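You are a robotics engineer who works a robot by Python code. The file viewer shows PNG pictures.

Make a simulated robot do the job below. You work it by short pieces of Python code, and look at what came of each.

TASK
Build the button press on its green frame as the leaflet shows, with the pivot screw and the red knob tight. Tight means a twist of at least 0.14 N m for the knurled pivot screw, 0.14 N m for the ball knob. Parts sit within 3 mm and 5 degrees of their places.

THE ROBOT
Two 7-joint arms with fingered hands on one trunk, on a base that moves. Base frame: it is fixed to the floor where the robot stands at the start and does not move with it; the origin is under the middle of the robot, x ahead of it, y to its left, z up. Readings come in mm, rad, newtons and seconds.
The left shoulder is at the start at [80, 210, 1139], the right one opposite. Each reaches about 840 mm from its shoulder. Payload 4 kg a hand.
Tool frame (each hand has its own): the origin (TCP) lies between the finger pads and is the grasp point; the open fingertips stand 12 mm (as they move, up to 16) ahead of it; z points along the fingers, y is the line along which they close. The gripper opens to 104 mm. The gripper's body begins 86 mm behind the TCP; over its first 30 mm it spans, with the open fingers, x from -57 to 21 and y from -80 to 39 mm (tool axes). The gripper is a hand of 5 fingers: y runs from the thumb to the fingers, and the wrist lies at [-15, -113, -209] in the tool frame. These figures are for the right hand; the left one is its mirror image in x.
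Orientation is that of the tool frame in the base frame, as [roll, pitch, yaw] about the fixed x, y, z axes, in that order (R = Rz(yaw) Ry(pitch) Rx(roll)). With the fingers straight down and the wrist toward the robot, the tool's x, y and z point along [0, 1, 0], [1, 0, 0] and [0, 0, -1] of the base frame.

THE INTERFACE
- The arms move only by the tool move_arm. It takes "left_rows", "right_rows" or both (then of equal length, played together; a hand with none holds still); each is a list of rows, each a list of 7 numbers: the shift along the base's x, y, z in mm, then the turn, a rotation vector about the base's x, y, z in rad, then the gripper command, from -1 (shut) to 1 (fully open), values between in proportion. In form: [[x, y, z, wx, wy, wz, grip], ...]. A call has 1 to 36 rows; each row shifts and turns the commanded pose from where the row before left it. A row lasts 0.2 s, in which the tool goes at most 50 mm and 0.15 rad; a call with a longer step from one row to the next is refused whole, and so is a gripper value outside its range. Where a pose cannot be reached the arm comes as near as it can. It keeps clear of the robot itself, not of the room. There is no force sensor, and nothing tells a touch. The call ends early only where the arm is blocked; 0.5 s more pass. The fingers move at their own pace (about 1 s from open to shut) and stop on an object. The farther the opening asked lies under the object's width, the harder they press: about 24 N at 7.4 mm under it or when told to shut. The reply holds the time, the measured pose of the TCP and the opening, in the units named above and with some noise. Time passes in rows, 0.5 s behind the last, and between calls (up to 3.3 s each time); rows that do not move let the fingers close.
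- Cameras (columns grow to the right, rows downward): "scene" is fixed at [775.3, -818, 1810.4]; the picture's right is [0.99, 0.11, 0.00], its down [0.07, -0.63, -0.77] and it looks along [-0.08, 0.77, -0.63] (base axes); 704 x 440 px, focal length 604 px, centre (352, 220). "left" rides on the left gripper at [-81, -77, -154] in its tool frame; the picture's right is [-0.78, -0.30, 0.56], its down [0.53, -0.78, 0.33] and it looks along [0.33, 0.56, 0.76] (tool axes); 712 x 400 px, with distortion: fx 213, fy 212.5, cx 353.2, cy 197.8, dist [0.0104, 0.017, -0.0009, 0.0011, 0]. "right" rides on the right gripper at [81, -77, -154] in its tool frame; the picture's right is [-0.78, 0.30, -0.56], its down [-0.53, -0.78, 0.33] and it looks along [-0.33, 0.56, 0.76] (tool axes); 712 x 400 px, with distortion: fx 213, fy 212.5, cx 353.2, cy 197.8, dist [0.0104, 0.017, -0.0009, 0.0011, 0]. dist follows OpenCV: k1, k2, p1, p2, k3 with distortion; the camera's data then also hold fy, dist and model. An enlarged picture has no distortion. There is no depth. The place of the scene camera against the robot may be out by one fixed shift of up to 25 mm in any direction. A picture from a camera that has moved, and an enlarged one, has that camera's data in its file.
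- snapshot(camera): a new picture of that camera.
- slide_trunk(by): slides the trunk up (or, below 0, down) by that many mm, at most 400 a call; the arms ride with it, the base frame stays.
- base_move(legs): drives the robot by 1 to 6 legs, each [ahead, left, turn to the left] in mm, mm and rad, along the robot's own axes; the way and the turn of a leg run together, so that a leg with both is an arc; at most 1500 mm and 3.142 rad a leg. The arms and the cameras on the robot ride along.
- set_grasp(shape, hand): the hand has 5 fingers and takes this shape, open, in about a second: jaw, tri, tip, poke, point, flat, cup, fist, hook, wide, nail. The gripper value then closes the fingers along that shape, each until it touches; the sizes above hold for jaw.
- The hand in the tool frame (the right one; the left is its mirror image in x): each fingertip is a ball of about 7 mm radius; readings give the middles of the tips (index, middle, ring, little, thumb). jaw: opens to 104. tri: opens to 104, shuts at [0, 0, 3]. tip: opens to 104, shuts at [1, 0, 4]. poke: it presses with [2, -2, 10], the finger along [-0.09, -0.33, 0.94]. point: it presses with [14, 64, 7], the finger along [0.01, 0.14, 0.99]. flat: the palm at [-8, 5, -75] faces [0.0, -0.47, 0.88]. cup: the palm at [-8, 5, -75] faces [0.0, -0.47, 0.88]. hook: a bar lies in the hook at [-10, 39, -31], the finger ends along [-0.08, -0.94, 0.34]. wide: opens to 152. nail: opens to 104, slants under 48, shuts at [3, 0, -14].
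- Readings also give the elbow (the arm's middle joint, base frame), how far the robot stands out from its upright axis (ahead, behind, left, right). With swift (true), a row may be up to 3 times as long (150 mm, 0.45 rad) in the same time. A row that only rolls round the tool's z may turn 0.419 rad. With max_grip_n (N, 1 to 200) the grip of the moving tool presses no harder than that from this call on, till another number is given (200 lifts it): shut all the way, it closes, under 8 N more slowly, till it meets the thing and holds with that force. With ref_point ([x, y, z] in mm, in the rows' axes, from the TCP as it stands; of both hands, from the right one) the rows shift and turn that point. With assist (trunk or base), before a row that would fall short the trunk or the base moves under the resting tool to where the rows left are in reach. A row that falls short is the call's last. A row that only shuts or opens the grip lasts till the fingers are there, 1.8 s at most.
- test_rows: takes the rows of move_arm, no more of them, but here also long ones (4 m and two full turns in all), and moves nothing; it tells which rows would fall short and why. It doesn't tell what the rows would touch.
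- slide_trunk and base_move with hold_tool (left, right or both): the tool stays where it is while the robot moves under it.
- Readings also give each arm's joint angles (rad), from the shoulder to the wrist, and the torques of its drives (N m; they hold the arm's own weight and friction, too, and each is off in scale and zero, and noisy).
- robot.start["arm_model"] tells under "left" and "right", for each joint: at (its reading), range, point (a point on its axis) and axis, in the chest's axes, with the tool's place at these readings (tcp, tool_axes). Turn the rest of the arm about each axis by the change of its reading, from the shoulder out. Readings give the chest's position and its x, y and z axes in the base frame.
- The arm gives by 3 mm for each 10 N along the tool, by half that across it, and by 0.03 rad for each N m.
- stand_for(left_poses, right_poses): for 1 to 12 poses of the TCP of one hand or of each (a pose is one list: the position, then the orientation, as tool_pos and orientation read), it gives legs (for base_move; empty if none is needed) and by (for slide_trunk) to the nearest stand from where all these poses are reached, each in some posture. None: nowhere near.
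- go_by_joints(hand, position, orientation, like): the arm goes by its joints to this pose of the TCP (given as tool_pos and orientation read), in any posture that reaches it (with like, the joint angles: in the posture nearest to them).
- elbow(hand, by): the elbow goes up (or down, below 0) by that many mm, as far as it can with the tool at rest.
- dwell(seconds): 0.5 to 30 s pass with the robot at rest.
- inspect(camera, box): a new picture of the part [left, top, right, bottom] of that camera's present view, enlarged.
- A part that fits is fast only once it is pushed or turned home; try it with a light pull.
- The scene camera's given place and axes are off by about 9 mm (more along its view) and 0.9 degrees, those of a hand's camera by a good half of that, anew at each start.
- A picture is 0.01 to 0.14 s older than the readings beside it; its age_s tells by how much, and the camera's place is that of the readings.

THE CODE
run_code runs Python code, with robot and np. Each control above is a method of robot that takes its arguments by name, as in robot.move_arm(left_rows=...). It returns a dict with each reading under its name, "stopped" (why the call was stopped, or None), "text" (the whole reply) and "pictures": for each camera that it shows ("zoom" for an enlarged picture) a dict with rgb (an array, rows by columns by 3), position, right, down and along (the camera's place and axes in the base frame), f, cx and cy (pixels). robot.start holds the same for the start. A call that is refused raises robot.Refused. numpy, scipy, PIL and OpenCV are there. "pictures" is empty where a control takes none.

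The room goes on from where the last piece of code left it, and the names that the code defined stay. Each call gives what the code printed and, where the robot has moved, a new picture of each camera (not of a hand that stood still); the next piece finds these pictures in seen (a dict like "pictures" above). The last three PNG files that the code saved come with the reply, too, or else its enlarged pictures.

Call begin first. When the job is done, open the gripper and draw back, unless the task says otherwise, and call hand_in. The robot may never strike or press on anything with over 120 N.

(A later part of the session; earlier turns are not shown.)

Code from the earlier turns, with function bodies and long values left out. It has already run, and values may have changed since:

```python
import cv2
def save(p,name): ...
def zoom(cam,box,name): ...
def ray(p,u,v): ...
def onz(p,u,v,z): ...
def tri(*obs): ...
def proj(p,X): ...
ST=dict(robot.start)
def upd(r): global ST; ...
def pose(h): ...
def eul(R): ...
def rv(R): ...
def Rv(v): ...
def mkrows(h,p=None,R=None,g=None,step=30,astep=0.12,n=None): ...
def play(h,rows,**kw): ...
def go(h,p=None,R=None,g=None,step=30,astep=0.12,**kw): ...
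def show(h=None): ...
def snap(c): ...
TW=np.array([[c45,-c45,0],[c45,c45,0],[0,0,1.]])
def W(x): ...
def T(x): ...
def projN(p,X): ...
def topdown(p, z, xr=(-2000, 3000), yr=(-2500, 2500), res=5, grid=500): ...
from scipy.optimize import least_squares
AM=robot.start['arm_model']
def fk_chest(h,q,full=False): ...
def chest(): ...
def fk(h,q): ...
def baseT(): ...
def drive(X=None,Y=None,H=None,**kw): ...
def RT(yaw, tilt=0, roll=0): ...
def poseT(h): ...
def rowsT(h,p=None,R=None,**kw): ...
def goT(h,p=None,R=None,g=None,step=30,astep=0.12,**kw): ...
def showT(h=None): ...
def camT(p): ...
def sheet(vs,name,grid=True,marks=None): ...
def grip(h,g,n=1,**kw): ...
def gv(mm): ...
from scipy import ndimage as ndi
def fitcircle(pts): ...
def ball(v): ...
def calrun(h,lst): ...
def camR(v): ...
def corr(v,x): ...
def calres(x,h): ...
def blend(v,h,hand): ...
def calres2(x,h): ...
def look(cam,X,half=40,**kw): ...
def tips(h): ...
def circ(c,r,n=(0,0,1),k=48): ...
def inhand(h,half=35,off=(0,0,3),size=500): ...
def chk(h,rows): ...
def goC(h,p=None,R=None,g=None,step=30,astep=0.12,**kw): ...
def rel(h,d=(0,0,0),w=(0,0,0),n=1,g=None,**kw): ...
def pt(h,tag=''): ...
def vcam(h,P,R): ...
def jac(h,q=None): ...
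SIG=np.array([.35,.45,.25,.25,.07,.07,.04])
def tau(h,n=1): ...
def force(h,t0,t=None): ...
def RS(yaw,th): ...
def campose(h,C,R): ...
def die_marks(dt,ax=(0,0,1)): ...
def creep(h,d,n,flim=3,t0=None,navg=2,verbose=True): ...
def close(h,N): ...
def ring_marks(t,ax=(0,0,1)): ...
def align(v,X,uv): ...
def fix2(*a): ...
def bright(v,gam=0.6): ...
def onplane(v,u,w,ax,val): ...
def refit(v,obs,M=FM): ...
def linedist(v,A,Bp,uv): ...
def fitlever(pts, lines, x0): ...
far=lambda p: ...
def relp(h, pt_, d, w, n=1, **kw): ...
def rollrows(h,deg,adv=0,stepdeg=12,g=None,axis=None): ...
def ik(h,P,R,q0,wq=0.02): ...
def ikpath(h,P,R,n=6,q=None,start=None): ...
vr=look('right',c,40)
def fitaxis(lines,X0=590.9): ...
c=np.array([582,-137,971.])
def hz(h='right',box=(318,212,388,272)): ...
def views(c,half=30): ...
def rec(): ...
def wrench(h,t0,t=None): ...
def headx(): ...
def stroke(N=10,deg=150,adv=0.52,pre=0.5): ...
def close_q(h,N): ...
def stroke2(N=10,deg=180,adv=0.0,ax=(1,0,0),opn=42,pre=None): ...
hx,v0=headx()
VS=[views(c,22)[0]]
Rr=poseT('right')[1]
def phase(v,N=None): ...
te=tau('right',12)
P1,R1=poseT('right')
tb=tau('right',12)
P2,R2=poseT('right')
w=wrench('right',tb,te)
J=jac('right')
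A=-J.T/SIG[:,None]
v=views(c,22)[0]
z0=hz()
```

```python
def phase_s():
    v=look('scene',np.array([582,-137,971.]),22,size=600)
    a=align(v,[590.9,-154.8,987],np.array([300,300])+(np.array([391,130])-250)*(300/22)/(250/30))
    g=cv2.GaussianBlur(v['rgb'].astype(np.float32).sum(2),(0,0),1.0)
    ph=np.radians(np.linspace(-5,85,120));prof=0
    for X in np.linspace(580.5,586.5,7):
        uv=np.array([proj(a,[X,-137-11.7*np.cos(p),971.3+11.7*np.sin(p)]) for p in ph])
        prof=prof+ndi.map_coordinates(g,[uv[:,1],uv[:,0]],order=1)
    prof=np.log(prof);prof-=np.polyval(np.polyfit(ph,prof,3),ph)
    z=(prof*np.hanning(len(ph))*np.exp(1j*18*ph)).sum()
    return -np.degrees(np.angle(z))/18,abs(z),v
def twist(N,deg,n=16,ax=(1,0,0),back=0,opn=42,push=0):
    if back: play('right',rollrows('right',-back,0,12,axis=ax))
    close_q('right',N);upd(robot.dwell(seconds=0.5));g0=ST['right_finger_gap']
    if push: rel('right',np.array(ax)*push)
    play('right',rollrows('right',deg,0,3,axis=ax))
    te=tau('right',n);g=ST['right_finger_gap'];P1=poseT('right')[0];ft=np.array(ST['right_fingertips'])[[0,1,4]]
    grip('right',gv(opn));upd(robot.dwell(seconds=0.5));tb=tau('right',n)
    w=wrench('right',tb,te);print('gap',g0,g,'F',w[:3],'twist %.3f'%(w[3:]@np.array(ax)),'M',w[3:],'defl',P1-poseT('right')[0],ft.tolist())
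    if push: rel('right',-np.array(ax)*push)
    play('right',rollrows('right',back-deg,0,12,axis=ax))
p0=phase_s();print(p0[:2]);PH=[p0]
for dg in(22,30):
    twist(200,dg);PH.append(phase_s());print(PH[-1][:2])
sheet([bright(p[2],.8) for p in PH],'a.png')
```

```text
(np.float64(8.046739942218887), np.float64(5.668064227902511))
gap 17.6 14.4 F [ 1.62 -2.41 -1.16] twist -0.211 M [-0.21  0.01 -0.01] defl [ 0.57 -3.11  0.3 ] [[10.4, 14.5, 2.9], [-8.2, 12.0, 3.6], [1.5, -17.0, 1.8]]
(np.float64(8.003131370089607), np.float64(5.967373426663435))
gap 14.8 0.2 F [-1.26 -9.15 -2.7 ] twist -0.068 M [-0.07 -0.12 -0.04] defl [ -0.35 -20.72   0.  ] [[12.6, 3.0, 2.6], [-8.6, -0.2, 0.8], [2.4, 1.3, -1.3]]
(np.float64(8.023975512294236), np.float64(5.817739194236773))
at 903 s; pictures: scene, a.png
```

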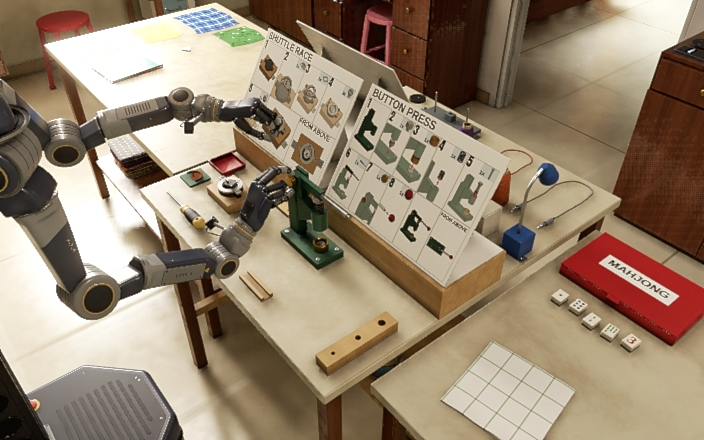

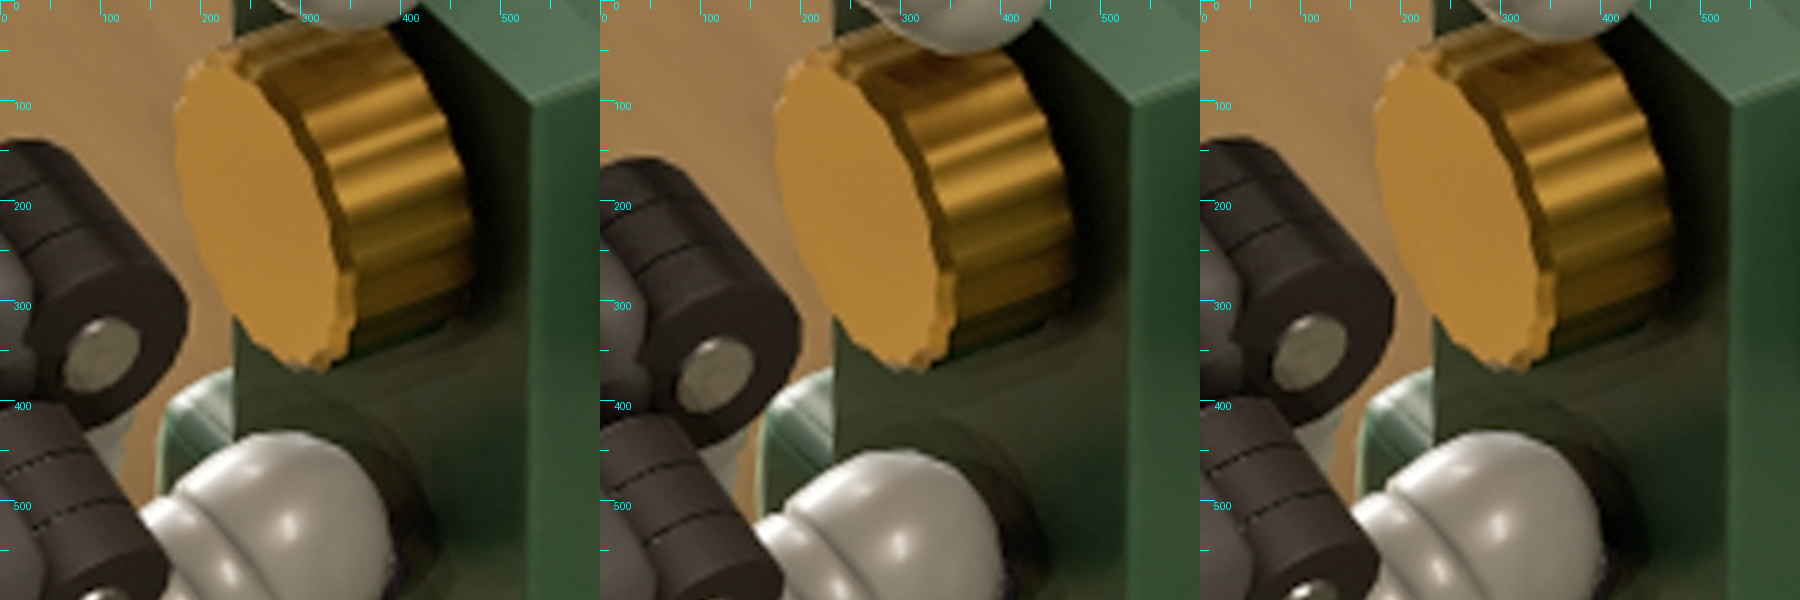

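```python
rel('right',[-50,0,0],n=4)
goC('left',[520,200,1000],RT(-30,40),step=25);goC('left',[430,300,1000],RT(-10,30))
goC('right',[490,-170,1030],RT(0,50),step=20);goC('right',[520,-200,1070],RT(0,10),step=20)
goC('right',[664,-225,1045],RT(0,0),step=20);showT('right')
vr=look('right',[590,-137,975],30,up=(1,0,0));print(vr['position'])
sheet([bright(vr,.6),look('scene',[607,-220,950],130)],'a.png')
```

```text
right hand would fall short: row 5 (row 5: joint 5, 7 at its end (1 is at the shoulder); short by 8.0 mm and 0.122 rad; another posture of the arm reaches the last pose; with assist the robot looks for a place from which the rows are in reach)
right fingertips at the last pose, as now bent (base frame): [[523.0, 252.0, 1070.0], [535.0, 240.0, 1070.0], [514.0, 197.0, 1122.0], [521.0, 187.0, 1129.0], [489.0, 206.0, 1061.0]]
Traceback (most recent call last):
  File "code117", line 4, in <module>
    goC('right',[490,-170,1030],RT(0,50),step=20);goC('right',[520,-200,1070],RT(0,10),step=20)
                                                  ~~~^^^^^^^^^^^^^^^^^^^^^^^^^^^^^^^^^^^^^^^^^^
  File "code33", line 8, in goC
    if not chk(h,rows): raise RuntimeError('unreachable')
                        ^^^^^^^^^^^^^^^^^^^^^^^^^^^^^^^^^
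RuntimeError: unreachable
at 909 s; pictures: scene, right, left
```

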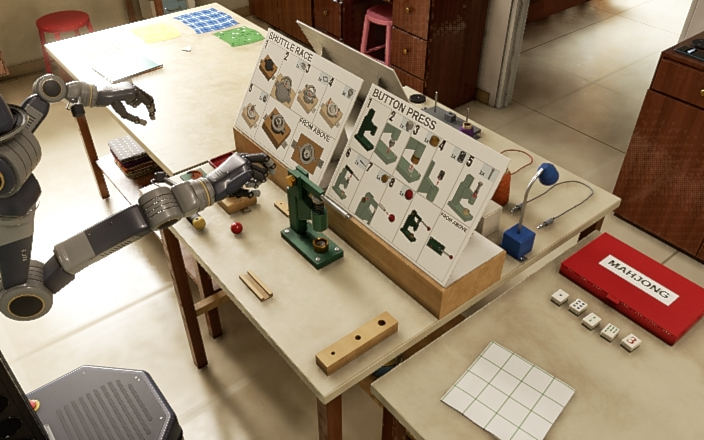

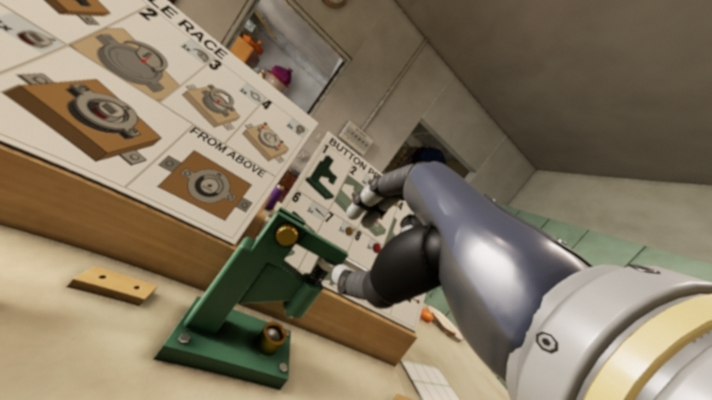

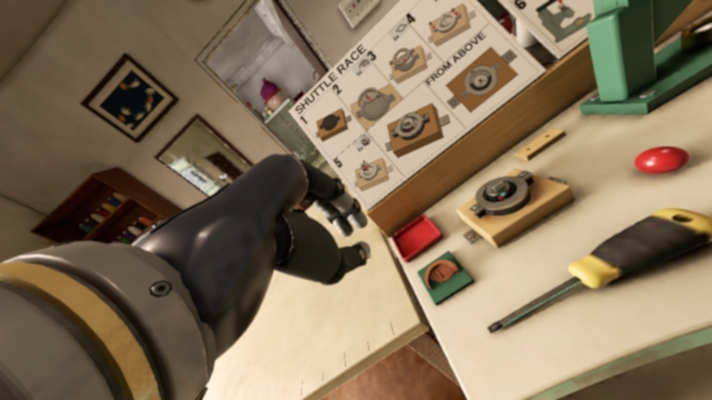

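```python
showT('right')
upd(robot.slide_trunk(by=150))
Pt=np.array([440,-150,1150.]);Rt=RT(0,20)
q,e=ik('right',Pt,Rt,np.array([1.0,0.3,-1.2,2.0,0.1,-1.2,0.2]));print(q,e)
r=upd(robot.go_by_joints(hand='right',position=W(Pt).tolist(),orientation=eul(TW@Rt),like=q.tolist()));showT()
```

```text
right T [ 490.45 -171.54 1031.5 ] x [ 0.    1.   -0.01] y [0.64 0.   0.77] z [ 0.77 -0.   -0.64] gap 42.2 
  q [0.7, -0.11, -0.408, 2.025, -2.498, 0.504, 2.494] elb [ -4.38 -98.99 957.2 ] tau [-0.13, 3.14, -0.03, 6.59, 0.56, -1.1, 0.04]
baseT [-40.38  81.11  -0.19] chest z 1252.8 t 909.3
[ 1.2   0.18 -1.13  2.17  0.17 -1.24  0.03] 0.00022932506698529034
left T [ 428.79  300.1  1146.8 ] x [ 0.18  0.98 -0.  ] y [ 0.85 -0.15  0.5 ] z [ 0.49 -0.09 -0.87] gap 11.9 
  q [0.48, -0.103, -0.162, 2.19, 0.522, -1.042, -0.506] elb [  -4.67  271.67 1107.6 ] tau [0.16, 3.11, -1.38, 6.32, 0.48, 1.03, 0.02]
right T [ 438.69 -149.48 1149.6 ] x [-0.  1.  0.] y [0.94 0.   0.34] z [ 0.34  0.   -0.94] gap 42.2 
  q [1.141, 0.152, -1.04, 2.175, 0.175, -1.251, -0.003] elb [  35.92 -166.74 1106.6 ] tau [-0.75, 3.93, 0.84, 5.49, 0.15, 1.11, 0.11]
baseT [-40.38  81.11  -0.19] chest z 1403.8 t 915.7
at 916 s; pictures: scene, right, left
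```

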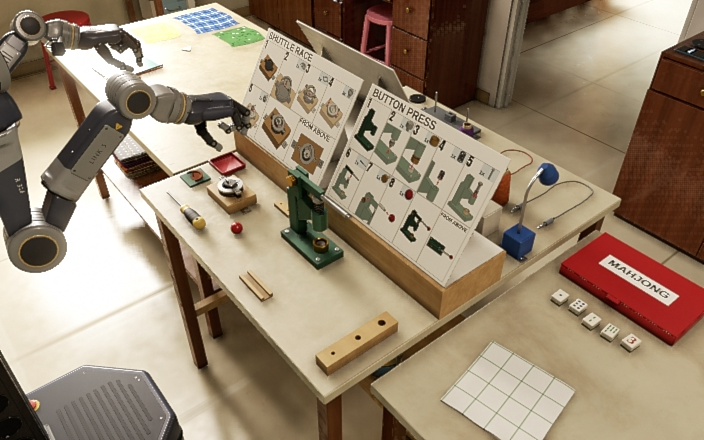

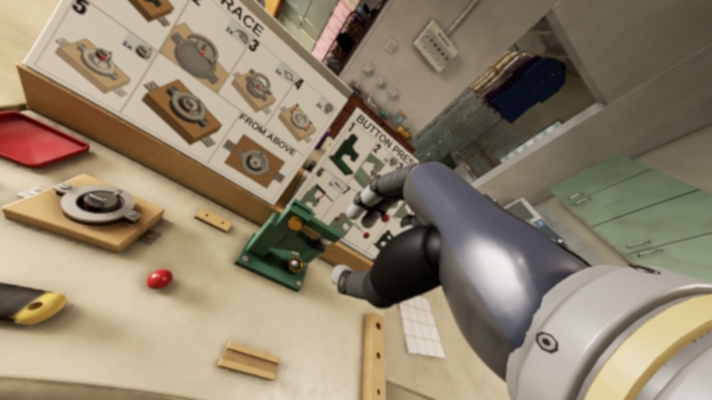

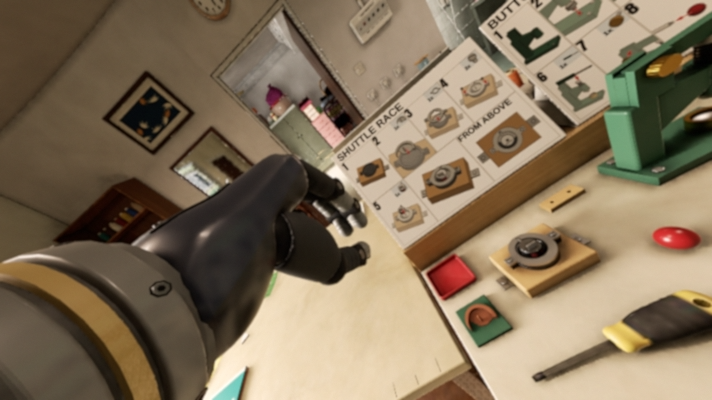

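```python
s=robot.snapshot(camera='scene')
from PIL import Image
Image.fromarray(s['pictures']['scene']['rgb']).resize((1408,880)).save('scene.png')
print(s['text'][:1500])
```

```text
taken
at 916 s; pictures: scene.png
```

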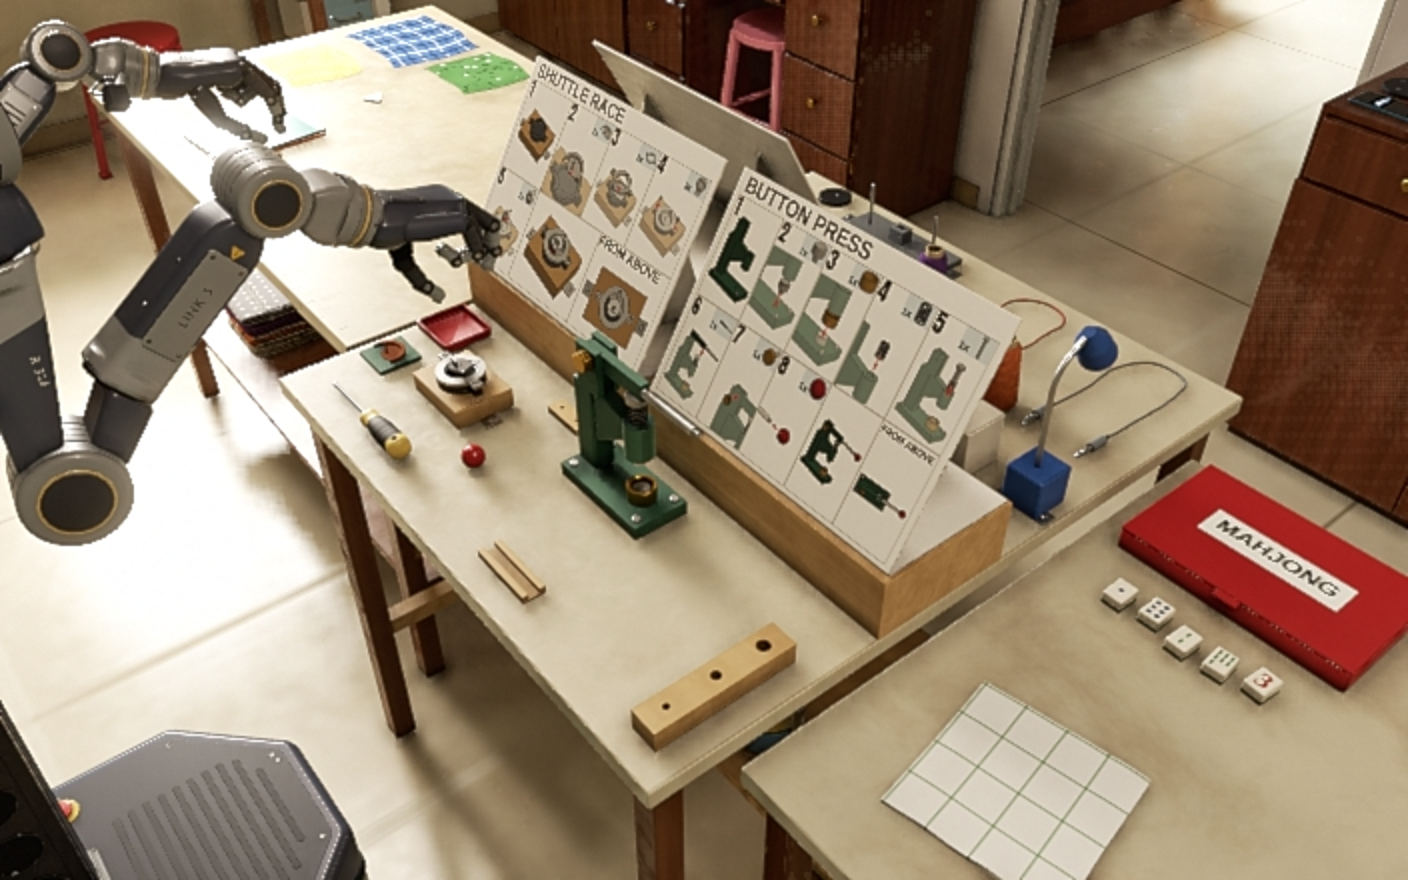

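```python
p=robot.inspect(camera='scene',box=[315,80,515,290])['pictures']['zoom']
Image.fromarray(p['rgb']).save('leaf.png')
print(p['rgb'].shape)
showT()
```

```text
(440, 704, 3)
left T [ 428.79  300.1  1146.8 ] x [ 0.18  0.98 -0.  ] y [ 0.85 -0.15  0.5 ] z [ 0.49 -0.09 -0.87] gap 11.9 
  q [0.48, -0.103, -0.162, 2.19, 0.522, -1.042, -0.506] elb [  -4.67  271.67 1107.6 ] tau [0.16, 3.11, -1.38, 6.32, 0.48, 1.03, 0.02]
right T [ 438.69 -149.48 1149.6 ] x [-0.  1.  0.] y [0.94 0.   0.34] z [ 0.34  0.   -0.94] gap 42.2 
  q [1.141, 0.152, -1.04, 2.175, 0.175, -1.251, -0.003] elb [  35.92 -166.74 1106.6 ] tau [-0.75, 3.93, 0.84, 5.49, 0.15, 1.11, 0.11]
baseT [-40.38  81.11  -0.19] chest z 1403.8 t 915.7
at 916 s; pictures: leaf.png
```

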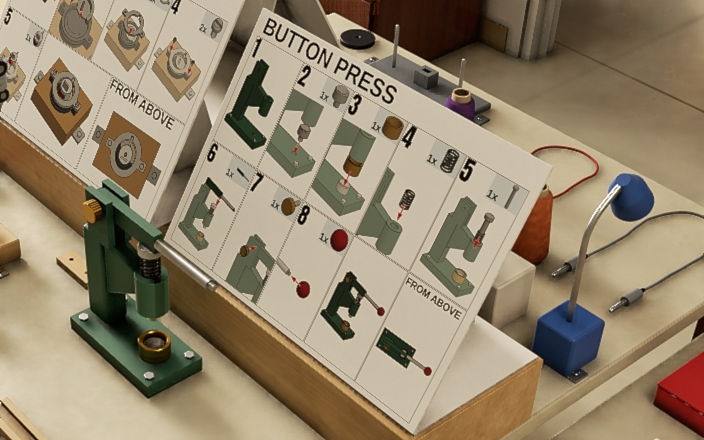

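```python
goC('right',[560,-200,1120],RT(0,5))
goC('right',[664,-225,1050],RT(0,0),step=20)
v=look('right',[590,-137,975],30,up=(1,0,0),size=700)
sheet([bright(v,.7)],'top.png')
print(v['position'])
```

```text
[ 588.15 -140.39 1208.24]
at 919 s; pictures: scene, right, top.png
```

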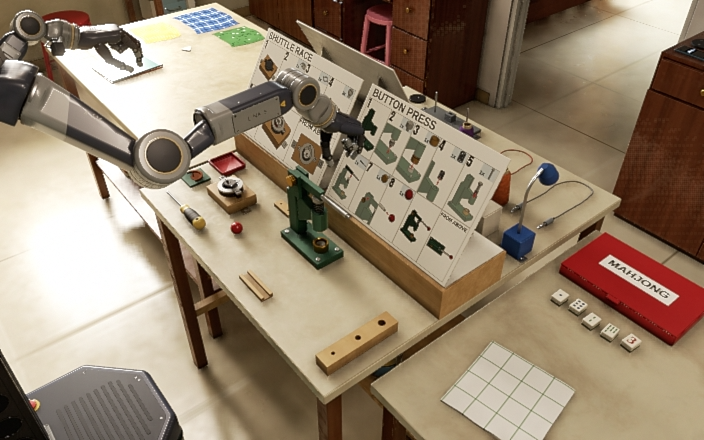

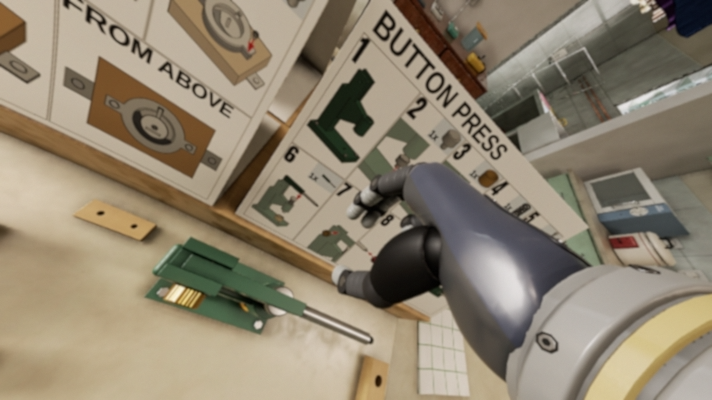

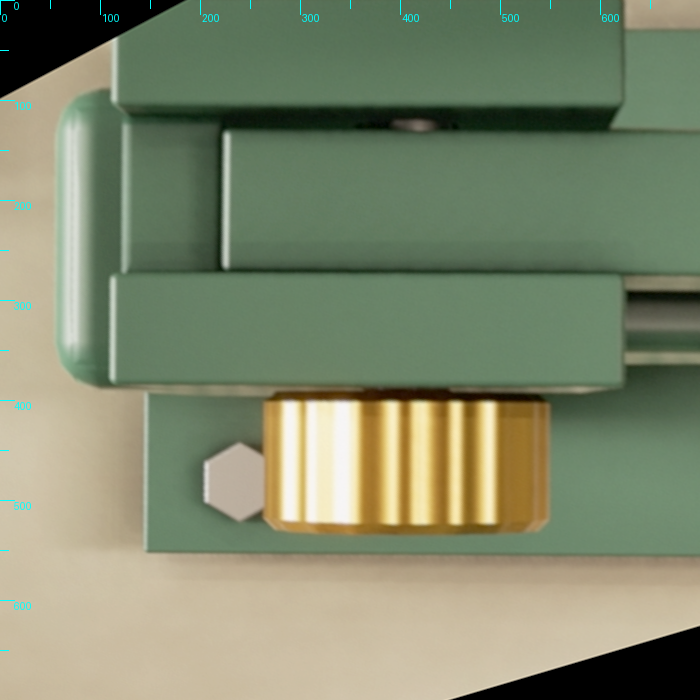

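```python
goC('right',[560,-200,1120],RT(0,5))
goC('right',[440,-150,1130],RT(0,20))
print(AM['right']['range']); print(AM['left']['range'])
print({k:ST[k] for k in ST if 'chest' in k or 'base' in k or 'stand' in k})
print(ST['text'][-1500:])
```

```text
[[-1.8675, 1.8675], [-1.15192, 2.16421], [-2.56563, 2.56563], [0.03491, 2.56563], [-2.86234, 2.86234], [-2.00713, 2.00713], [-3.00197, 3.00197]]
[[-1.8675, 1.8675], [-1.15192, 2.16421], [-2.56563, 2.56563], [0.03491, 2.56563], [-2.86234, 2.86234], [-2.00713, 2.00713], [-3.00197, 3.00197]]
{'stands out': [532.0, 270.0, 322.0, 294.0], 'chest position': [-83.5, 30.6, 1403.8], 'chest axes': [[0.71, 0.7042, -0.0019], [-0.7042, 0.71, 0.0003], [0.0015, 0.0011, 1.0]]}
time: 922.3
left_tool_pos: [91.8, 516.8, 1147.4]
left_orientation: [2.622, 0.002, 2.177]
left_finger_gap: 11.9
left_shape: tri
left_fingertips: [[-9.4, 12.2, 3.8], [9.0, 12.8, 4.0], [24.3, -6.9, -56.4], [35.8, -7.5, -61.8], [0.1, -12.1, 3.0]]
left_joint angles: [0.48, -0.099, -0.164, 2.19, 0.52, -1.044, -0.504]
left_joint torques: [0.29, 2.18, -1.43, 6.57, 0.53, 1.06, -0.08]
left_elbow: [-195.8, 187.8, 1108.3]
right_tool_pos: [418.5, 204.9, 1131.7]
right_orientation: [2.791, 0.003, 2.354]
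right_finger_gap: 42.2
right_shape: tri
right_fingertips: [[8.6, 28.7, 4.4], [-9.1, 27.1, 3.8], [-25.1, -6.4, -55.3], [-37.6, -8.0, -62.2], [-0.4, -29.7, 3.2]]
right_joint angles: [1.19, 0.066, -1.059, 2.147, 0.154, -1.185, -0.086]
right_joint torques: [-0.67, 2.91, 0.51, 5.68, 0.25, 1.11, 0.04]
right_elbow: [116.6, -82.4, 1103.0]
right joints allow a turn about the tool's z of: [1.396, -4.189]
trunk travel left (down, up): [-778.0, 62.0]
robot x, y, heading: [-85.9, 28.8, 0.782]
stands out: [532.0, 270.0, 322.0, 294.0]
chest position: [-83.5, 30.6, 1403.8]
chest axes: [[0.71, 0.7042, -0.0019], [-0.7042, 0.71, 0.0003], [0.0015, 0.0011, 1.0]]
at 922 s; pictures: scene, right
```

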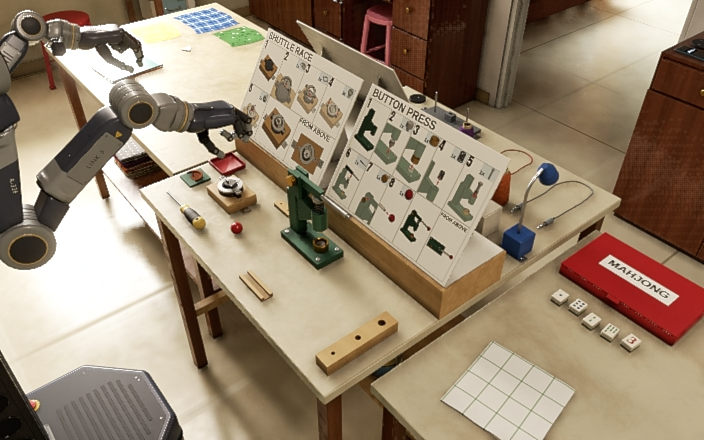

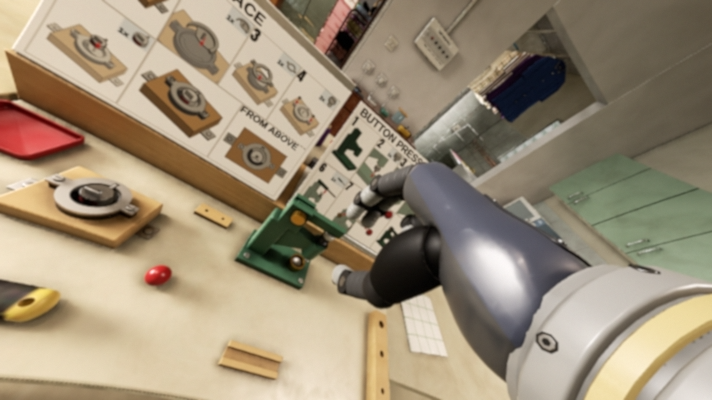

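```python
def ikb(h,P,R,q0,b,cz,wq=0.02):
    C=Rv([0,0,np.radians(b[2])]);c=np.array([b[0]+3,b[1],cz]);Pc=C.T@(np.array(P,float)-c);Rc=C.T@R
    lo,hi=np.array(AM[h]['range']).T
    def res(q):
        p,r=fk_chest(h,q);return np.r_[(p-Pc)/100,rv(r@Rc.T)*2,wq*(q-q0)]
    o=least_squares(res,np.clip(q0,lo+1e-3,hi-1e-3),bounds=(lo,hi),max_nfev=40);return o.x,np.linalg.norm(o.fun[:6])
import time
KP=np.array([607,-340,971.])
qn=np.array([0.9,0.3,-0.5,1.8,0.2,-1.0,0.])
t=time.time()
for b in [(0,-450,0),(0,-600,0),(50,-750,0),(100,-900,0),(50,-750,30),(100,-900,45),(130,-1000,60)]:
  for cz in [1300,1420]:
    q,e=ikb('right',KP,RT(90,90,90),qn,b,cz)
    out=[]
    for seq in ([60,30,0],[120,150,180,210]):
        qq=q
        for th in seq:
            qq,ee=ikb('right',KP,RT(90,90,th),qq,b,cz)
            if th in(30,0,180,210): out.append((th,np.round(qq,1).tolist(),round(ee,2)))
    print(b,cz,np.round(q,2),round(e,3));print('    ',out)
print(time.time()-t)
```

```text
(0, -450, 0) 1300 [-0.34  0.54  0.17  0.71  1.84 -0.76 -0.48] 0.001
     [(30, [-0.2, 0.8, 0.3, 0.0, 2.0, -1.4, -1.8], np.float64(0.39)), (0, [-0.2, 0.9, 0.3, 0.0, 1.9, -1.6, -2.3], np.float64(0.7)), (180, [-0.2, 0.9, -0.0, 0.6, 0.9, -1.3, 1.6], np.float64(0.0)), (210, [-0.2, 1.2, 0.0, 0.0, 1.0, -1.5, 1.8], np.float64(0.15))]
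(0, -450, 0) 1420 [-0.3   0.74  0.8   0.03  1.55 -0.91 -1.05] 0.22
     [(30, [-0.3, 0.7, 0.8, 0.0, 1.6, -1.3, -2.0], np.float64(0.94)), (0, [-0.2, 0.8, 0.7, 0.0, 1.5, -1.4, -2.4], np.float64(1.23)), (180, [-0.2, 1.0, 0.3, 0.0, 0.8, -1.0, 1.2], np.float64(0.16)), (210, [-0.2, 1.0, 0.2, 0.0, 0.8, -1.2, 1.7], np.float64(0.5))]
(0, -600, 0) 1300 [-0.52  0.92 -0.75  0.1   0.15  0.65  2.02] 0.006
     [(30, [-0.5, 0.9, -0.7, 0.0, 0.1, 1.1, 1.1], np.float64(0.67)), (0, [-0.5, 0.9, -0.8, 0.0, 0.0, 1.3, 0.8], np.float64(0.96)), (180, [-0.5, 1.2, -1.5, 0.0, 2.5, -0.9, 1.6], np.float64(0.11)), (210, [-0.4, 1.2, -1.5, 0.0, 2.5, -1.1, 2.0], np.float64(0.45))]
(0, -600, 0) 1420 [-0.59  0.83 -0.6   0.03  0.16  0.59  1.87] 0.563
     [(30, [-0.5, 0.8, -0.6, 0.0, 0.1, 1.0, 1.0], np.float64(1.21)), (0, [-0.5, 0.8, -0.7, 0.0, -0.1, 1.2, 0.6], np.float64(1.47)), (180, [-0.3, 1.1, -2.1, 0.6, 1.6, 0.0, 3.0], np.float64(1.01)), (210, [-0.5, 1.0, -1.3, 0.0, 2.4, -0.9, 1.9], np.float64(0.82))]
(50, -750, 0) 1300 [-0.85  1.02 -0.42  0.03  0.35  0.42  1.6 ] 0.405
     [(30, [-0.8, 1.0, -0.5, 0.0, 0.2, 0.9, 0.9], np.float64(0.98)), (0, [-0.7, 1.0, -0.6, 0.0, 0.0, 1.0, 0.6], np.float64(1.22)), (180, [-0.8, 1.2, -0.0, 0.0, 1.0, -0.7, 1.8], np.float64(0.45)), (210, [-0.7, 1.2, 0.1, 0.0, 1.0, -0.9, 2.1], np.float64(0.74))]
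(50, -750, 0) 1420 [-0.87  0.91 -0.36  0.03  0.4   0.39  1.49] 0.98
     [(30, [-0.8, 0.9, -0.5, 0.0, 0.2, 0.8, 0.8], np.float64(1.52)), (0, [-0.7, 0.9, -0.6, 0.0, 0.0, 0.9, 0.5], np.float64(1.73)), (180, [-0.8, 1.0, 0.1, 0.0, 1.0, -0.5, 1.7], np.float64(0.89)), (210, [-0.8, 1.1, 0.1, 0.0, 1.0, -0.7, 2.0], np.float64(1.14))]
(100, -900, 0) 1300 [-1.06  1.12 -0.07  0.03  0.66  0.26  1.  ] 1.175
     [(30, [-1.0, 1.1, -0.4, 0.0, 0.3, 0.6, 0.7], np.float64(1.58)), (0, [-1.0, 1.1, -0.5, 0.0, 0.1, 0.7, 0.5], np.float64(1.75)), (180, [-1.0, 1.2, 0.2, 0.0, 0.6, -0.4, 2.1], np.float64(1.17)), (210, [-1.0, 1.2, 0.3, 0.0, 0.7, -0.6, 2.3], np.float64(1.37))]
(100, -900, 0) 1420 [-1.06  1.01 -0.08  0.03  0.64  0.27  1.02] 1.706
     [(30, [-1.0, 1.0, -0.4, 0.0, 0.3, 0.6, 0.6], np.float64(2.1)), (0, [-1.0, 1.0, -0.5, 0.0, 0.1, 0.7, 0.4], np.float64(2.25)), (180, [-1.0, 1.1, 0.3, 0.0, 0.5, -0.3, 2.0], np.float64(1.62)), (210, [-1.0, 1.1, 0.5, 0.0, 0.6, -0.5, 2.2], np.float64(1.78))]
(50, -750, 30) 1300 [-0.15  0.62 -0.61  0.65  0.71  0.39  1.24] 0.002
     [(30, [-0.3, 0.8, -0.8, 0.0, 0.5, 1.2, 0.9], np.float64(0.33)), (0, [-0.2, 0.9, -1.0, 0.0, 0.3, 1.3, 0.6], np.float64(0.57)), (180, [-0.3, 0.8, 0.1, 0.7, 0.7, -1.0, 2.0], np.float64(0.0)), (210, [-0.2, 1.1, 0.2, 0.2, 0.9, -1.2, 2.1], np.float64(0.0))]
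(50, -750, 30) 1420 [-0.38  0.76 -0.37  0.03  0.38  0.69  1.54] 0.285
     [(30, [-0.3, 0.7, -0.5, 0.0, 0.2, 1.1, 0.8], np.float64(0.91)), (0, [-0.2, 0.8, -0.6, 0.0, 0.0, 1.2, 0.5], np.float64(1.12)), (180, [-0.2, 1.0, -1.2, 0.0, 2.4, -0.6, 1.4], np.float64(0.05)), (210, [-0.2, 1.0, -1.2, 0.0, 2.4, -0.9, 1.9], np.float64(0.35))]
(100, -900, 45) 1300 [-0.36  0.84 -0.2   0.21  0.69  0.57  1.13] 0.003
     [(30, [-0.3, 0.9, -0.5, 0.0, 0.4, 1.0, 0.7], np.float64(0.51)), (0, [-0.2, 0.9, -0.7, 0.0, 0.2, 1.1, 0.4], np.float64(0.69)), (180, [0.0, 1.3, -2.1, 0.5, 2.9, -0.3, 2.0], np.float64(0.0)), (210, [-0.1, 1.2, -1.7, 0.0, 2.9, -0.9, 2.1], np.float64(0.05))]
(100, -900, 45) 1420 [-0.38  0.83 -0.16  0.03  0.57  0.59  1.23] 0.551
     [(30, [-0.3, 0.8, -0.4, 0.0, 0.3, 0.9, 0.7], np.float64(1.08)), (0, [-0.2, 0.8, -0.5, 0.0, 0.1, 1.1, 0.3], np.float64(1.24)), (180, [-0.2, 1.0, 0.2, 0.0, 1.0, -0.4, 1.7], np.float64(0.24)), (210, [-0.2, 1.0, 0.2, 0.0, 1.0, -0.7, 2.0], np.float64(0.48))]
(130, -1000, 60) 1300 [-0.24  0.97 -0.05  0.03  0.68  0.63  1.04] 0.119
     [(30, [-0.1, 0.9, -0.4, 0.0, 0.3, 1.0, 0.6], np.float64(0.61)), (0, [-0.0, 0.9, -0.5, 0.0, 0.1, 1.1, 0.3], np.float64(0.77)), (180, [-0.2, 1.1, 1.0, 0.3, -0.1, -0.6, 2.0], np.float64(0.0)), (210, [-0.0, 1.2, 1.1, 0.0, 0.0, -0.8, 2.2], np.float64(0.12))]
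(130, -1000, 60) 1420 [-0.22  0.86 -0.06  0.03  0.66  0.56  1.08] 0.709
     [(30, [-0.1, 0.8, -0.3, 0.0, 0.3, 0.9, 0.6], np.float64(1.18)), (0, [-0.1, 0.8, -0.5, 0.0, 0.1, 1.0, 0.3], np.float64(1.32)), (180, [-0.1, 1.0, 0.5, 0.0, 0.6, -0.3, 1.8], np.float64(0.38)), (210, [-0.0, 1.0, 0.6, 0.0, 0.7, -0.6, 2.0], np.float64(0.57))]
6.4093334674835205
at 922 s; pictures: none, as the robot has not moved
```

```python
print(AM['right']['point'])
def sweep(b,cz,ths=(100,),lo=20,hi=210,q0=qn):
    q,e=ikb('right',KP,RT(90,90,100),q0,b,cz);q,e=ikb('right',KP,RT(90,90,100),q,b,cz)
    out={100:(q,e)}
    for seq in (range(80,lo-1,-20),range(120,hi+1,20)):
        qq=q
        for th in seq:
            qq,ee=ikb('right',KP,RT(90,90,th),qq,b,cz);out[th]=(qq,ee)
    return out
for b in [(40,-350,0),(40,-450,0),(40,-550,0),(40,-550,20),(60,-700,30),(100,-850,50)]:
  for cz in [1130,1230]:
    o=sweep(b,cz)
    print(b,cz,'maxerr',np.round([o[k][1] for k in sorted(o)],2))
    for k in (20,60,100,140,200): print('      ',k,np.round(o[k][0],2))
```

```text
[[77.5, -210.9, 70.1], [77.6, -210.8, 0.1], [136.7, -269.0, -34.9], [261.6, -409.0, -131.2], [280.3, -356.4, -50.6], [355.9, -266.9, 116.4], [398.2, -266.8, 60.6]]
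(40, -350, 0) 1130 maxerr [0. 0. 0. 0. 0. 0. 0. 0. 0. 0.]
       20 [ 0.01  0.63 -0.07  0.81  2.26 -1.4  -1.42]
       60 [ 0.13  0.41 -0.23  1.28  1.96 -0.9  -0.53]
       100 [ 0.32  0.44 -0.47  1.54  1.29 -0.87  0.73]
       140 [ 0.3   0.66 -0.48  1.51  1.11 -1.29  1.58]
       200 [ 0.16  1.03 -0.41  0.96  1.39 -1.82  2.27]
(40, -350, 0) 1230 maxerr [0. 0. 0. 0. 0. 0. 0. 0. 0. 0.]
       20 [-0.01  0.78 -0.09  0.22  2.3  -1.68 -1.77]
       60 [ 0.08  0.4  -0.19  0.96  2.15 -1.05 -0.89]
       100 [ 0.29  0.34 -0.44  1.31  1.52 -0.81  0.31]
       140 [ 0.31  0.5  -0.49  1.36  1.13 -1.15  1.31]
       200 [ 0.16  0.9  -0.45  0.84  1.33 -1.7   2.04]
(40, -450, 0) 1130 maxerr [0. 0. 0. 0. 0. 0. 0. 0. 0. 0.]
       20 [-0.26  0.69  0.04  0.73  2.24 -1.28 -1.56]
       60 [-0.19  0.46 -0.13  1.21  1.99 -0.7  -0.65]
       100 [ 0.06  0.5  -0.5   1.47  1.09 -0.64  0.92]
       140 [ 0.02  0.7  -0.45  1.44  0.94 -1.15  1.72]
       200 [-0.08  1.06 -0.31  0.88  1.26 -1.69  2.32]
(40, -450, 0) 1230 maxerr [0.02 0.   0.   0.   0.   0.   0.   0.   0.   0.  ]
       20 [-0.24  0.89  0.03  0.03  2.3  -1.59 -1.93]
       60 [-0.26  0.46 -0.04  0.88  2.23 -0.88 -1.05]
       100 [ 0.03  0.39 -0.46  1.24  1.48 -0.54  0.38]
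       140 [ 0.02  0.55 -0.45  1.29  1.   -0.97  1.47]
       200 [-0.08  0.94 -0.36  0.75  1.25 -1.56  2.11]
(40, -550, 0) 1130 maxerr [0. 0. 0. 0. 0. 0. 0. 0. 0. 0.]
       20 [-0.5   0.86  0.29  0.45  2.14 -1.25 -1.75]
       60 [-0.58  0.59  0.16  1.02  1.98 -0.6  -0.83]
       100 [-0.27  0.61 -0.4   1.29  0.85 -0.47  1.12]
       140 [-0.31  0.78 -0.29  1.26  0.74 -1.04  1.8 ]
       200 [-0.36  1.16 -0.11  0.65  1.05 -1.57  2.29]
(40, -550, 0) 1230 maxerr [0.19 0.   0.   0.   0.   0.   0.   0.   0.   0.  ]
       20 [-0.44  0.92  0.27  0.03  2.18 -1.4  -2.03]
       60 [-0.6   0.62  0.28  0.65  2.21 -0.83 -1.24]
       100 [-0.3   0.52 -0.37  1.06  1.47 -0.32  0.41]
       140 [-0.34  0.65 -0.25  1.11  0.83 -0.84  1.57]
       200 [-0.37  1.07 -0.11  0.49  1.06 -1.43  2.08]
(40, -550, 20) 1130 maxerr [0. 0. 0. 0. 0. 0. 0. 0. 0. 0.]
       20 [-0.07  0.51  0.02  0.99  2.3  -1.08 -1.61]
       60 [-0.01  0.33 -0.17  1.39  2.02 -0.48 -0.72]
       100 [ 0.19  0.37 -0.46  1.63  0.71 -0.56  1.21]
       140 [ 0.13  0.57 -0.35  1.62  0.69 -1.15  1.9 ]
       200 [ 0.07  0.89 -0.16  1.17  1.09 -1.69  2.5 ]
(40, -550, 20) 1230 maxerr [0. 0. 0. 0. 0. 0. 0. 0. 0. 0.]
       20 [-0.08  0.59  0.04  0.54  2.39 -1.36 -1.89]
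       60 [-0.12  0.31 -0.02  1.07  2.35 -0.7  -1.18]
       100 [ 0.3   0.28 -0.59  1.4   1.21 -0.34  0.65]
       140 [ 0.2   0.41 -0.45  1.47  0.77 -0.9   1.69]
       200 [ 0.14  0.76 -0.31  1.05  1.15 -1.51  2.31]
(60, -700, 30) 1130 maxerr [0. 0. 0. 0. 0. 0. 0. 0. 0. 0.]
       20 [ 0.04  0.63 -0.47  0.85 -0.26  0.86  1.08]
       60 [-0.01  0.47 -0.43  1.23 -0.06  0.22  1.4 ]
       100 [-0.25  0.46 -0.11  1.46  0.14 -0.46  1.62]
       140 [-0.29  0.64  0.02  1.47  0.32 -1.06  2.01]
       200 [-0.25  0.95  0.27  1.07  0.68 -1.61  2.49]
(60, -700, 30) 1230 maxerr [0. 0. 0. 0. 0. 0. 0. 0. 0. 0.]
       20 [-0.08  0.75 -0.53  0.31 -0.04  1.25  0.9 ]
       60 [-0.02  0.47 -0.48  0.9   0.1   0.55  1.25]
       100 [-0.34  0.38  0.02  1.23  0.51 -0.17  1.19]
       140 [-0.42  0.5   0.22  1.32  0.38 -0.81  1.79]
       200 [-0.31  0.83  0.41  0.95  0.63 -1.47  2.27]
(100, -850, 50) 1130 maxerr [0. 0. 0. 0. 0. 0. 0. 0. 0. 0.]
       20 [-0.32  0.68  0.55  0.81 -0.88  0.9   1.1 ]
       60 [-0.57  0.57  0.62  1.13 -0.7   0.28  1.53]
       100 [-0.41  0.55  0.23  1.34 -0.4  -0.43  1.97]
       140 [-0.41  0.72  0.34  1.38 -0.02 -0.98  2.1 ]
       200 [-0.31  1.02  0.64  1.07  0.31 -1.52  2.48]
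(100, -850, 50) 1230 maxerr [0. 0. 0. 0. 0. 0. 0. 0. 0. 0.]
       20 [-0.08  0.79 -0.    0.21 -0.32  1.22  0.75]
       60 [-0.3   0.53  0.19  0.78 -0.03  0.57  1.07]
       100 [-0.76  0.59  0.88  1.11  0.49 -0.09  0.77]
       140 [-0.86  0.96  1.4   1.23 -0.07 -0.7   1.3 ]
       200 [-0.5   1.25  1.58  0.96 -0.32 -1.35  1.91]
at 922 s; pictures: none, as the robot has not moved
```

```python
upd(robot.slide_trunk(by=-120))
goC('right',[470,-30,960],RT(20,0),g=gv(52))
goC('right',[490.5,-10,860],RT(20,0),step=20)
showT()
KB=np.array([490.5,-10,793.5])
v=look('right',KB,30,size=500);v2=look('scene',KB,30,size=500)
print(ball(v),ball(v2))
sheet([v,v2],'k.png',marks=[KB])
```

```text
left T [ 429.43  299.18 1028.2 ] x [ 0.18  0.98 -0.  ] y [ 0.85 -0.15  0.5 ] z [ 0.49 -0.09 -0.87] gap 11.9 
  q [0.468, -0.099, -0.148, 2.196, 0.522, -1.047, -0.503] elb [ -4.38 274.22 985.8 ] tau [0.11, 3.09, -1.16, 6.69, 0.54, 1.13, -0.05]
right T [489.81  -8.41 858.3 ] x [-0.35  0.94  0.  ] y [0.94 0.35 0.  ] z [ 0.  0. -1.] gap 50.5 
  q [0.614, 0.48, -1.134, 1.492, 0.316, -1.056, 0.197] elb [ 133.43 -219.27 1012.1 ] tau [0.17, 7.57, 2.25, 6.14, -0.15, 0.88, 0.05]
baseT [-40.38  81.11  -0.19] chest z 1283.2 t 927.6
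(array([277.6 , 262.15, 128.54]), np.float64(0.8741355463347165)) (array([223.08, 198.26, 128.65]), np.float64(0.5824607329842932))
at 928 s; pictures: scene, right, left, k.png
```

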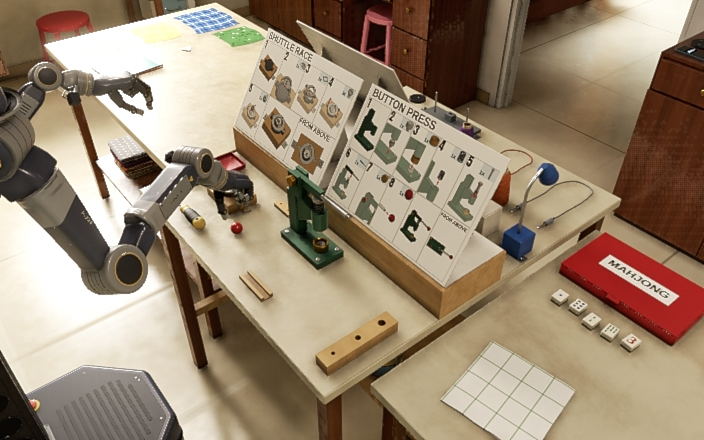

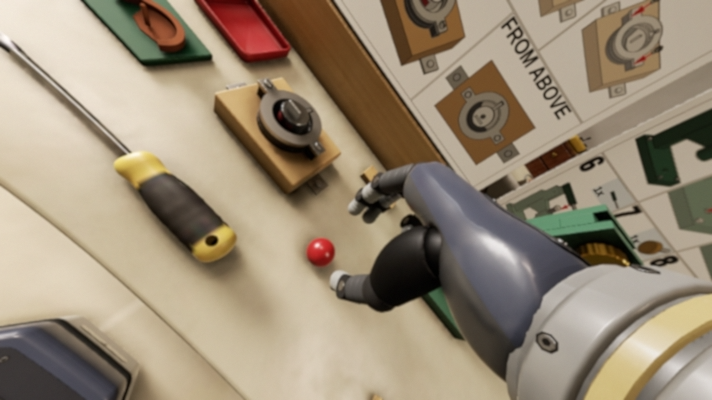

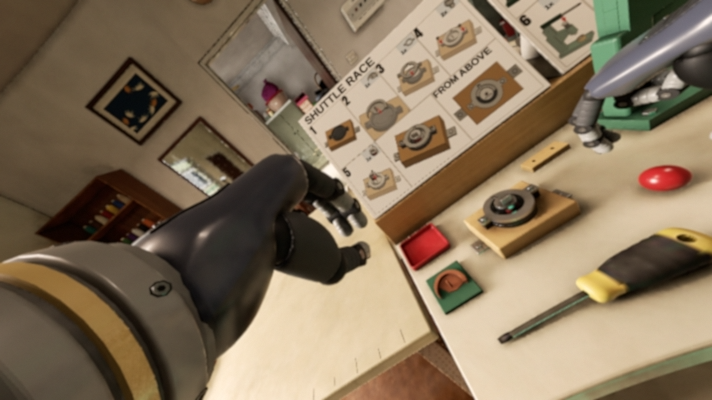

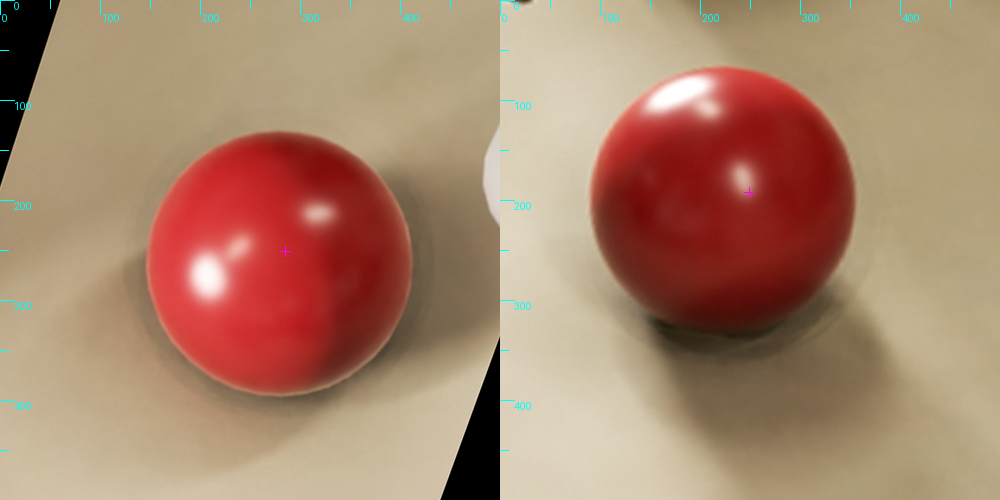

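```python
def onz(v,u,w,z):
    o,d=ray(v,u,w);return o+d*(z-o[2])/d[2]
c=ball(v)[0];print(onz(v,c[0],c[1],793.5))
c2=ball(v2)[0];print(onz(v2,c2[0],c2[1],793.5))
K1=onz(v,c[0],c[1],793.5)
goC('right',[K1[0],K1[1],822],RT(20,0),step=12)
v=look('right',KB,30,size=500);c=ball(v)[0];print(onz(v,c[0],c[1],793.5),poseT('right')[0])
v3=look('left',KB+[0,0,10],45,size=500);c3=ball(v3)[0];print(onz(v3,c3[0],c3[1],793.5))
tp=[tips('right')[i] for i in (0,1,4)]
sheet([v,v3,look('scene',KB+[0,0,10],45,size=500)],'k.png',marks=[KB]+tp)
```

```text
[489.63  -8.53 793.5 ]
[487.1   -9.71 793.5 ]
[489.68  -8.76 793.5 ] [488.61  -8.91 821.3 ]
[489.87  -7.4  793.5 ]
at 929 s; pictures: scene, right, k.png
```

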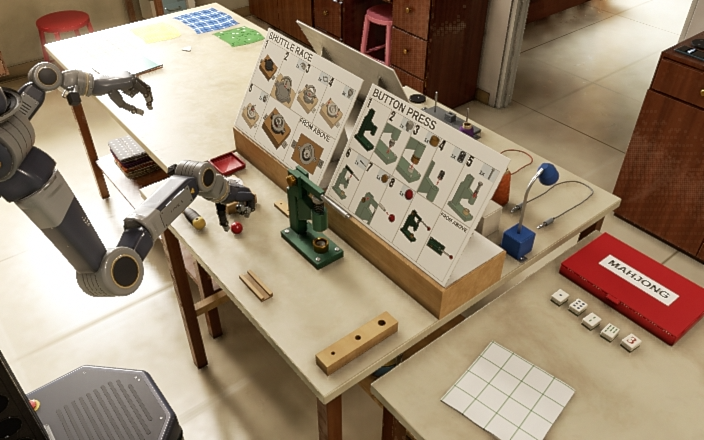

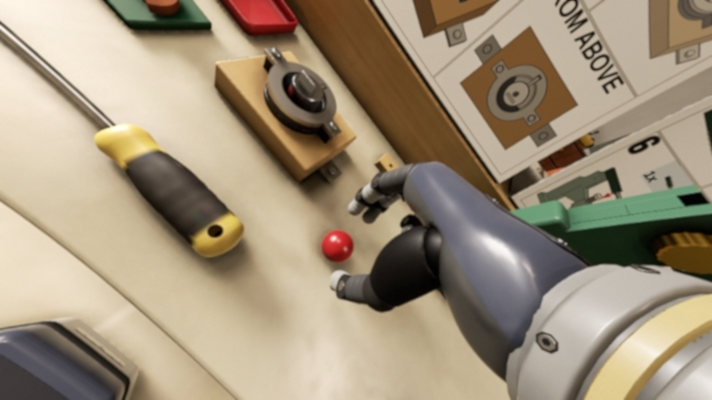

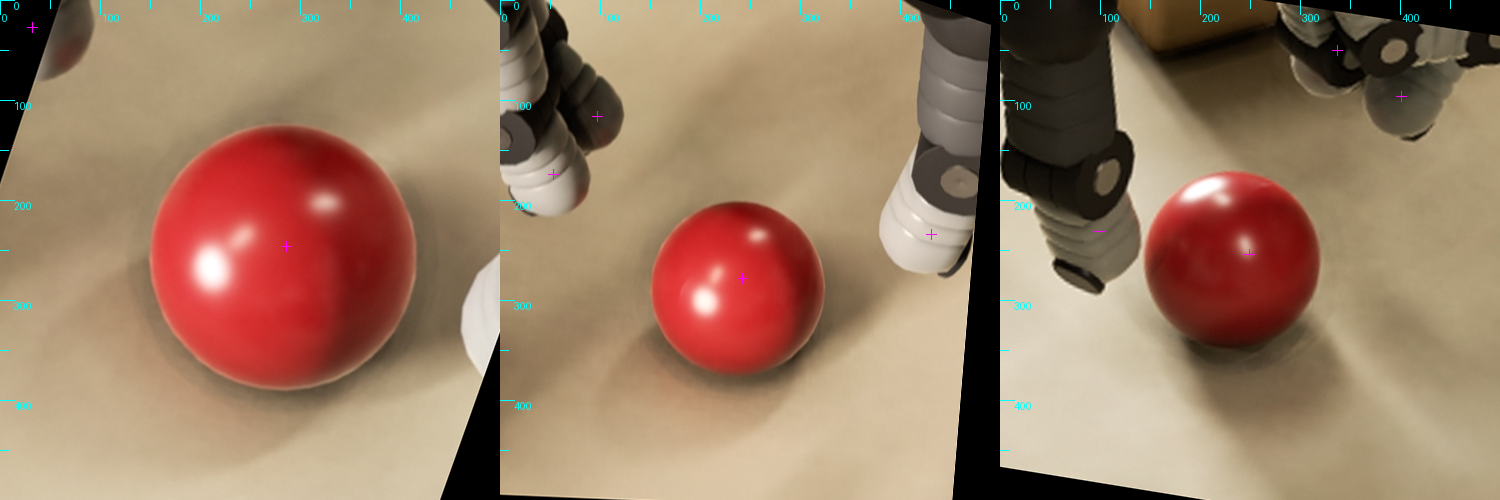

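```python
Rk=RT(20,0)
goC('right',np.array([489.7,-8.4,797.6])-0.8*Rk[:,1],Rk,step=8)
grip('right',gv(42))
def pavg(h,n=4):
    a=[poseT(h)[0]]
    for i in range(n-1): upd(robot.dwell(seconds=0.5));a.append(poseT(h)[0])
    return np.mean(a,0)
print(pavg('right'),ST['right_fingertips'])
v=look('right',KB,35,size=500,up=(0,0,1));c=ball(v)[0]
v3=look('left',KB,45,size=500);c3=ball(v3)[0]
print(tri((v,c[0],c[1]),(v3,c3[0],c3[1])),onz(v,c[0],c[1],793.5))
tp=[tips('right')[i] for i in (0,1,4)];print(tp)
sheet([v,v3,look('scene',KB,45,size=500)],'k.png',marks=[KB]+tp)
```

```text
[489.25  -9.69 798.43] [[8.1, 27.3, 3.3], [-9.5, 28.4, 4.3], [-25.1, -6.4, -55.3], [-35.6, -7.7, -62.6], [-0.3, -28.4, 2.7]]
(array([493.05, -10.5 , 789.43]), array([0.31, 0.31])) [490.9   -9.19 793.5 ]
[array([512.06,   7.35, 795.1 ]), array([519.18,  -8.78, 794.06]), array([462.7 , -19.78, 795.72])]
at 932 s; pictures: scene, right, k.png
```

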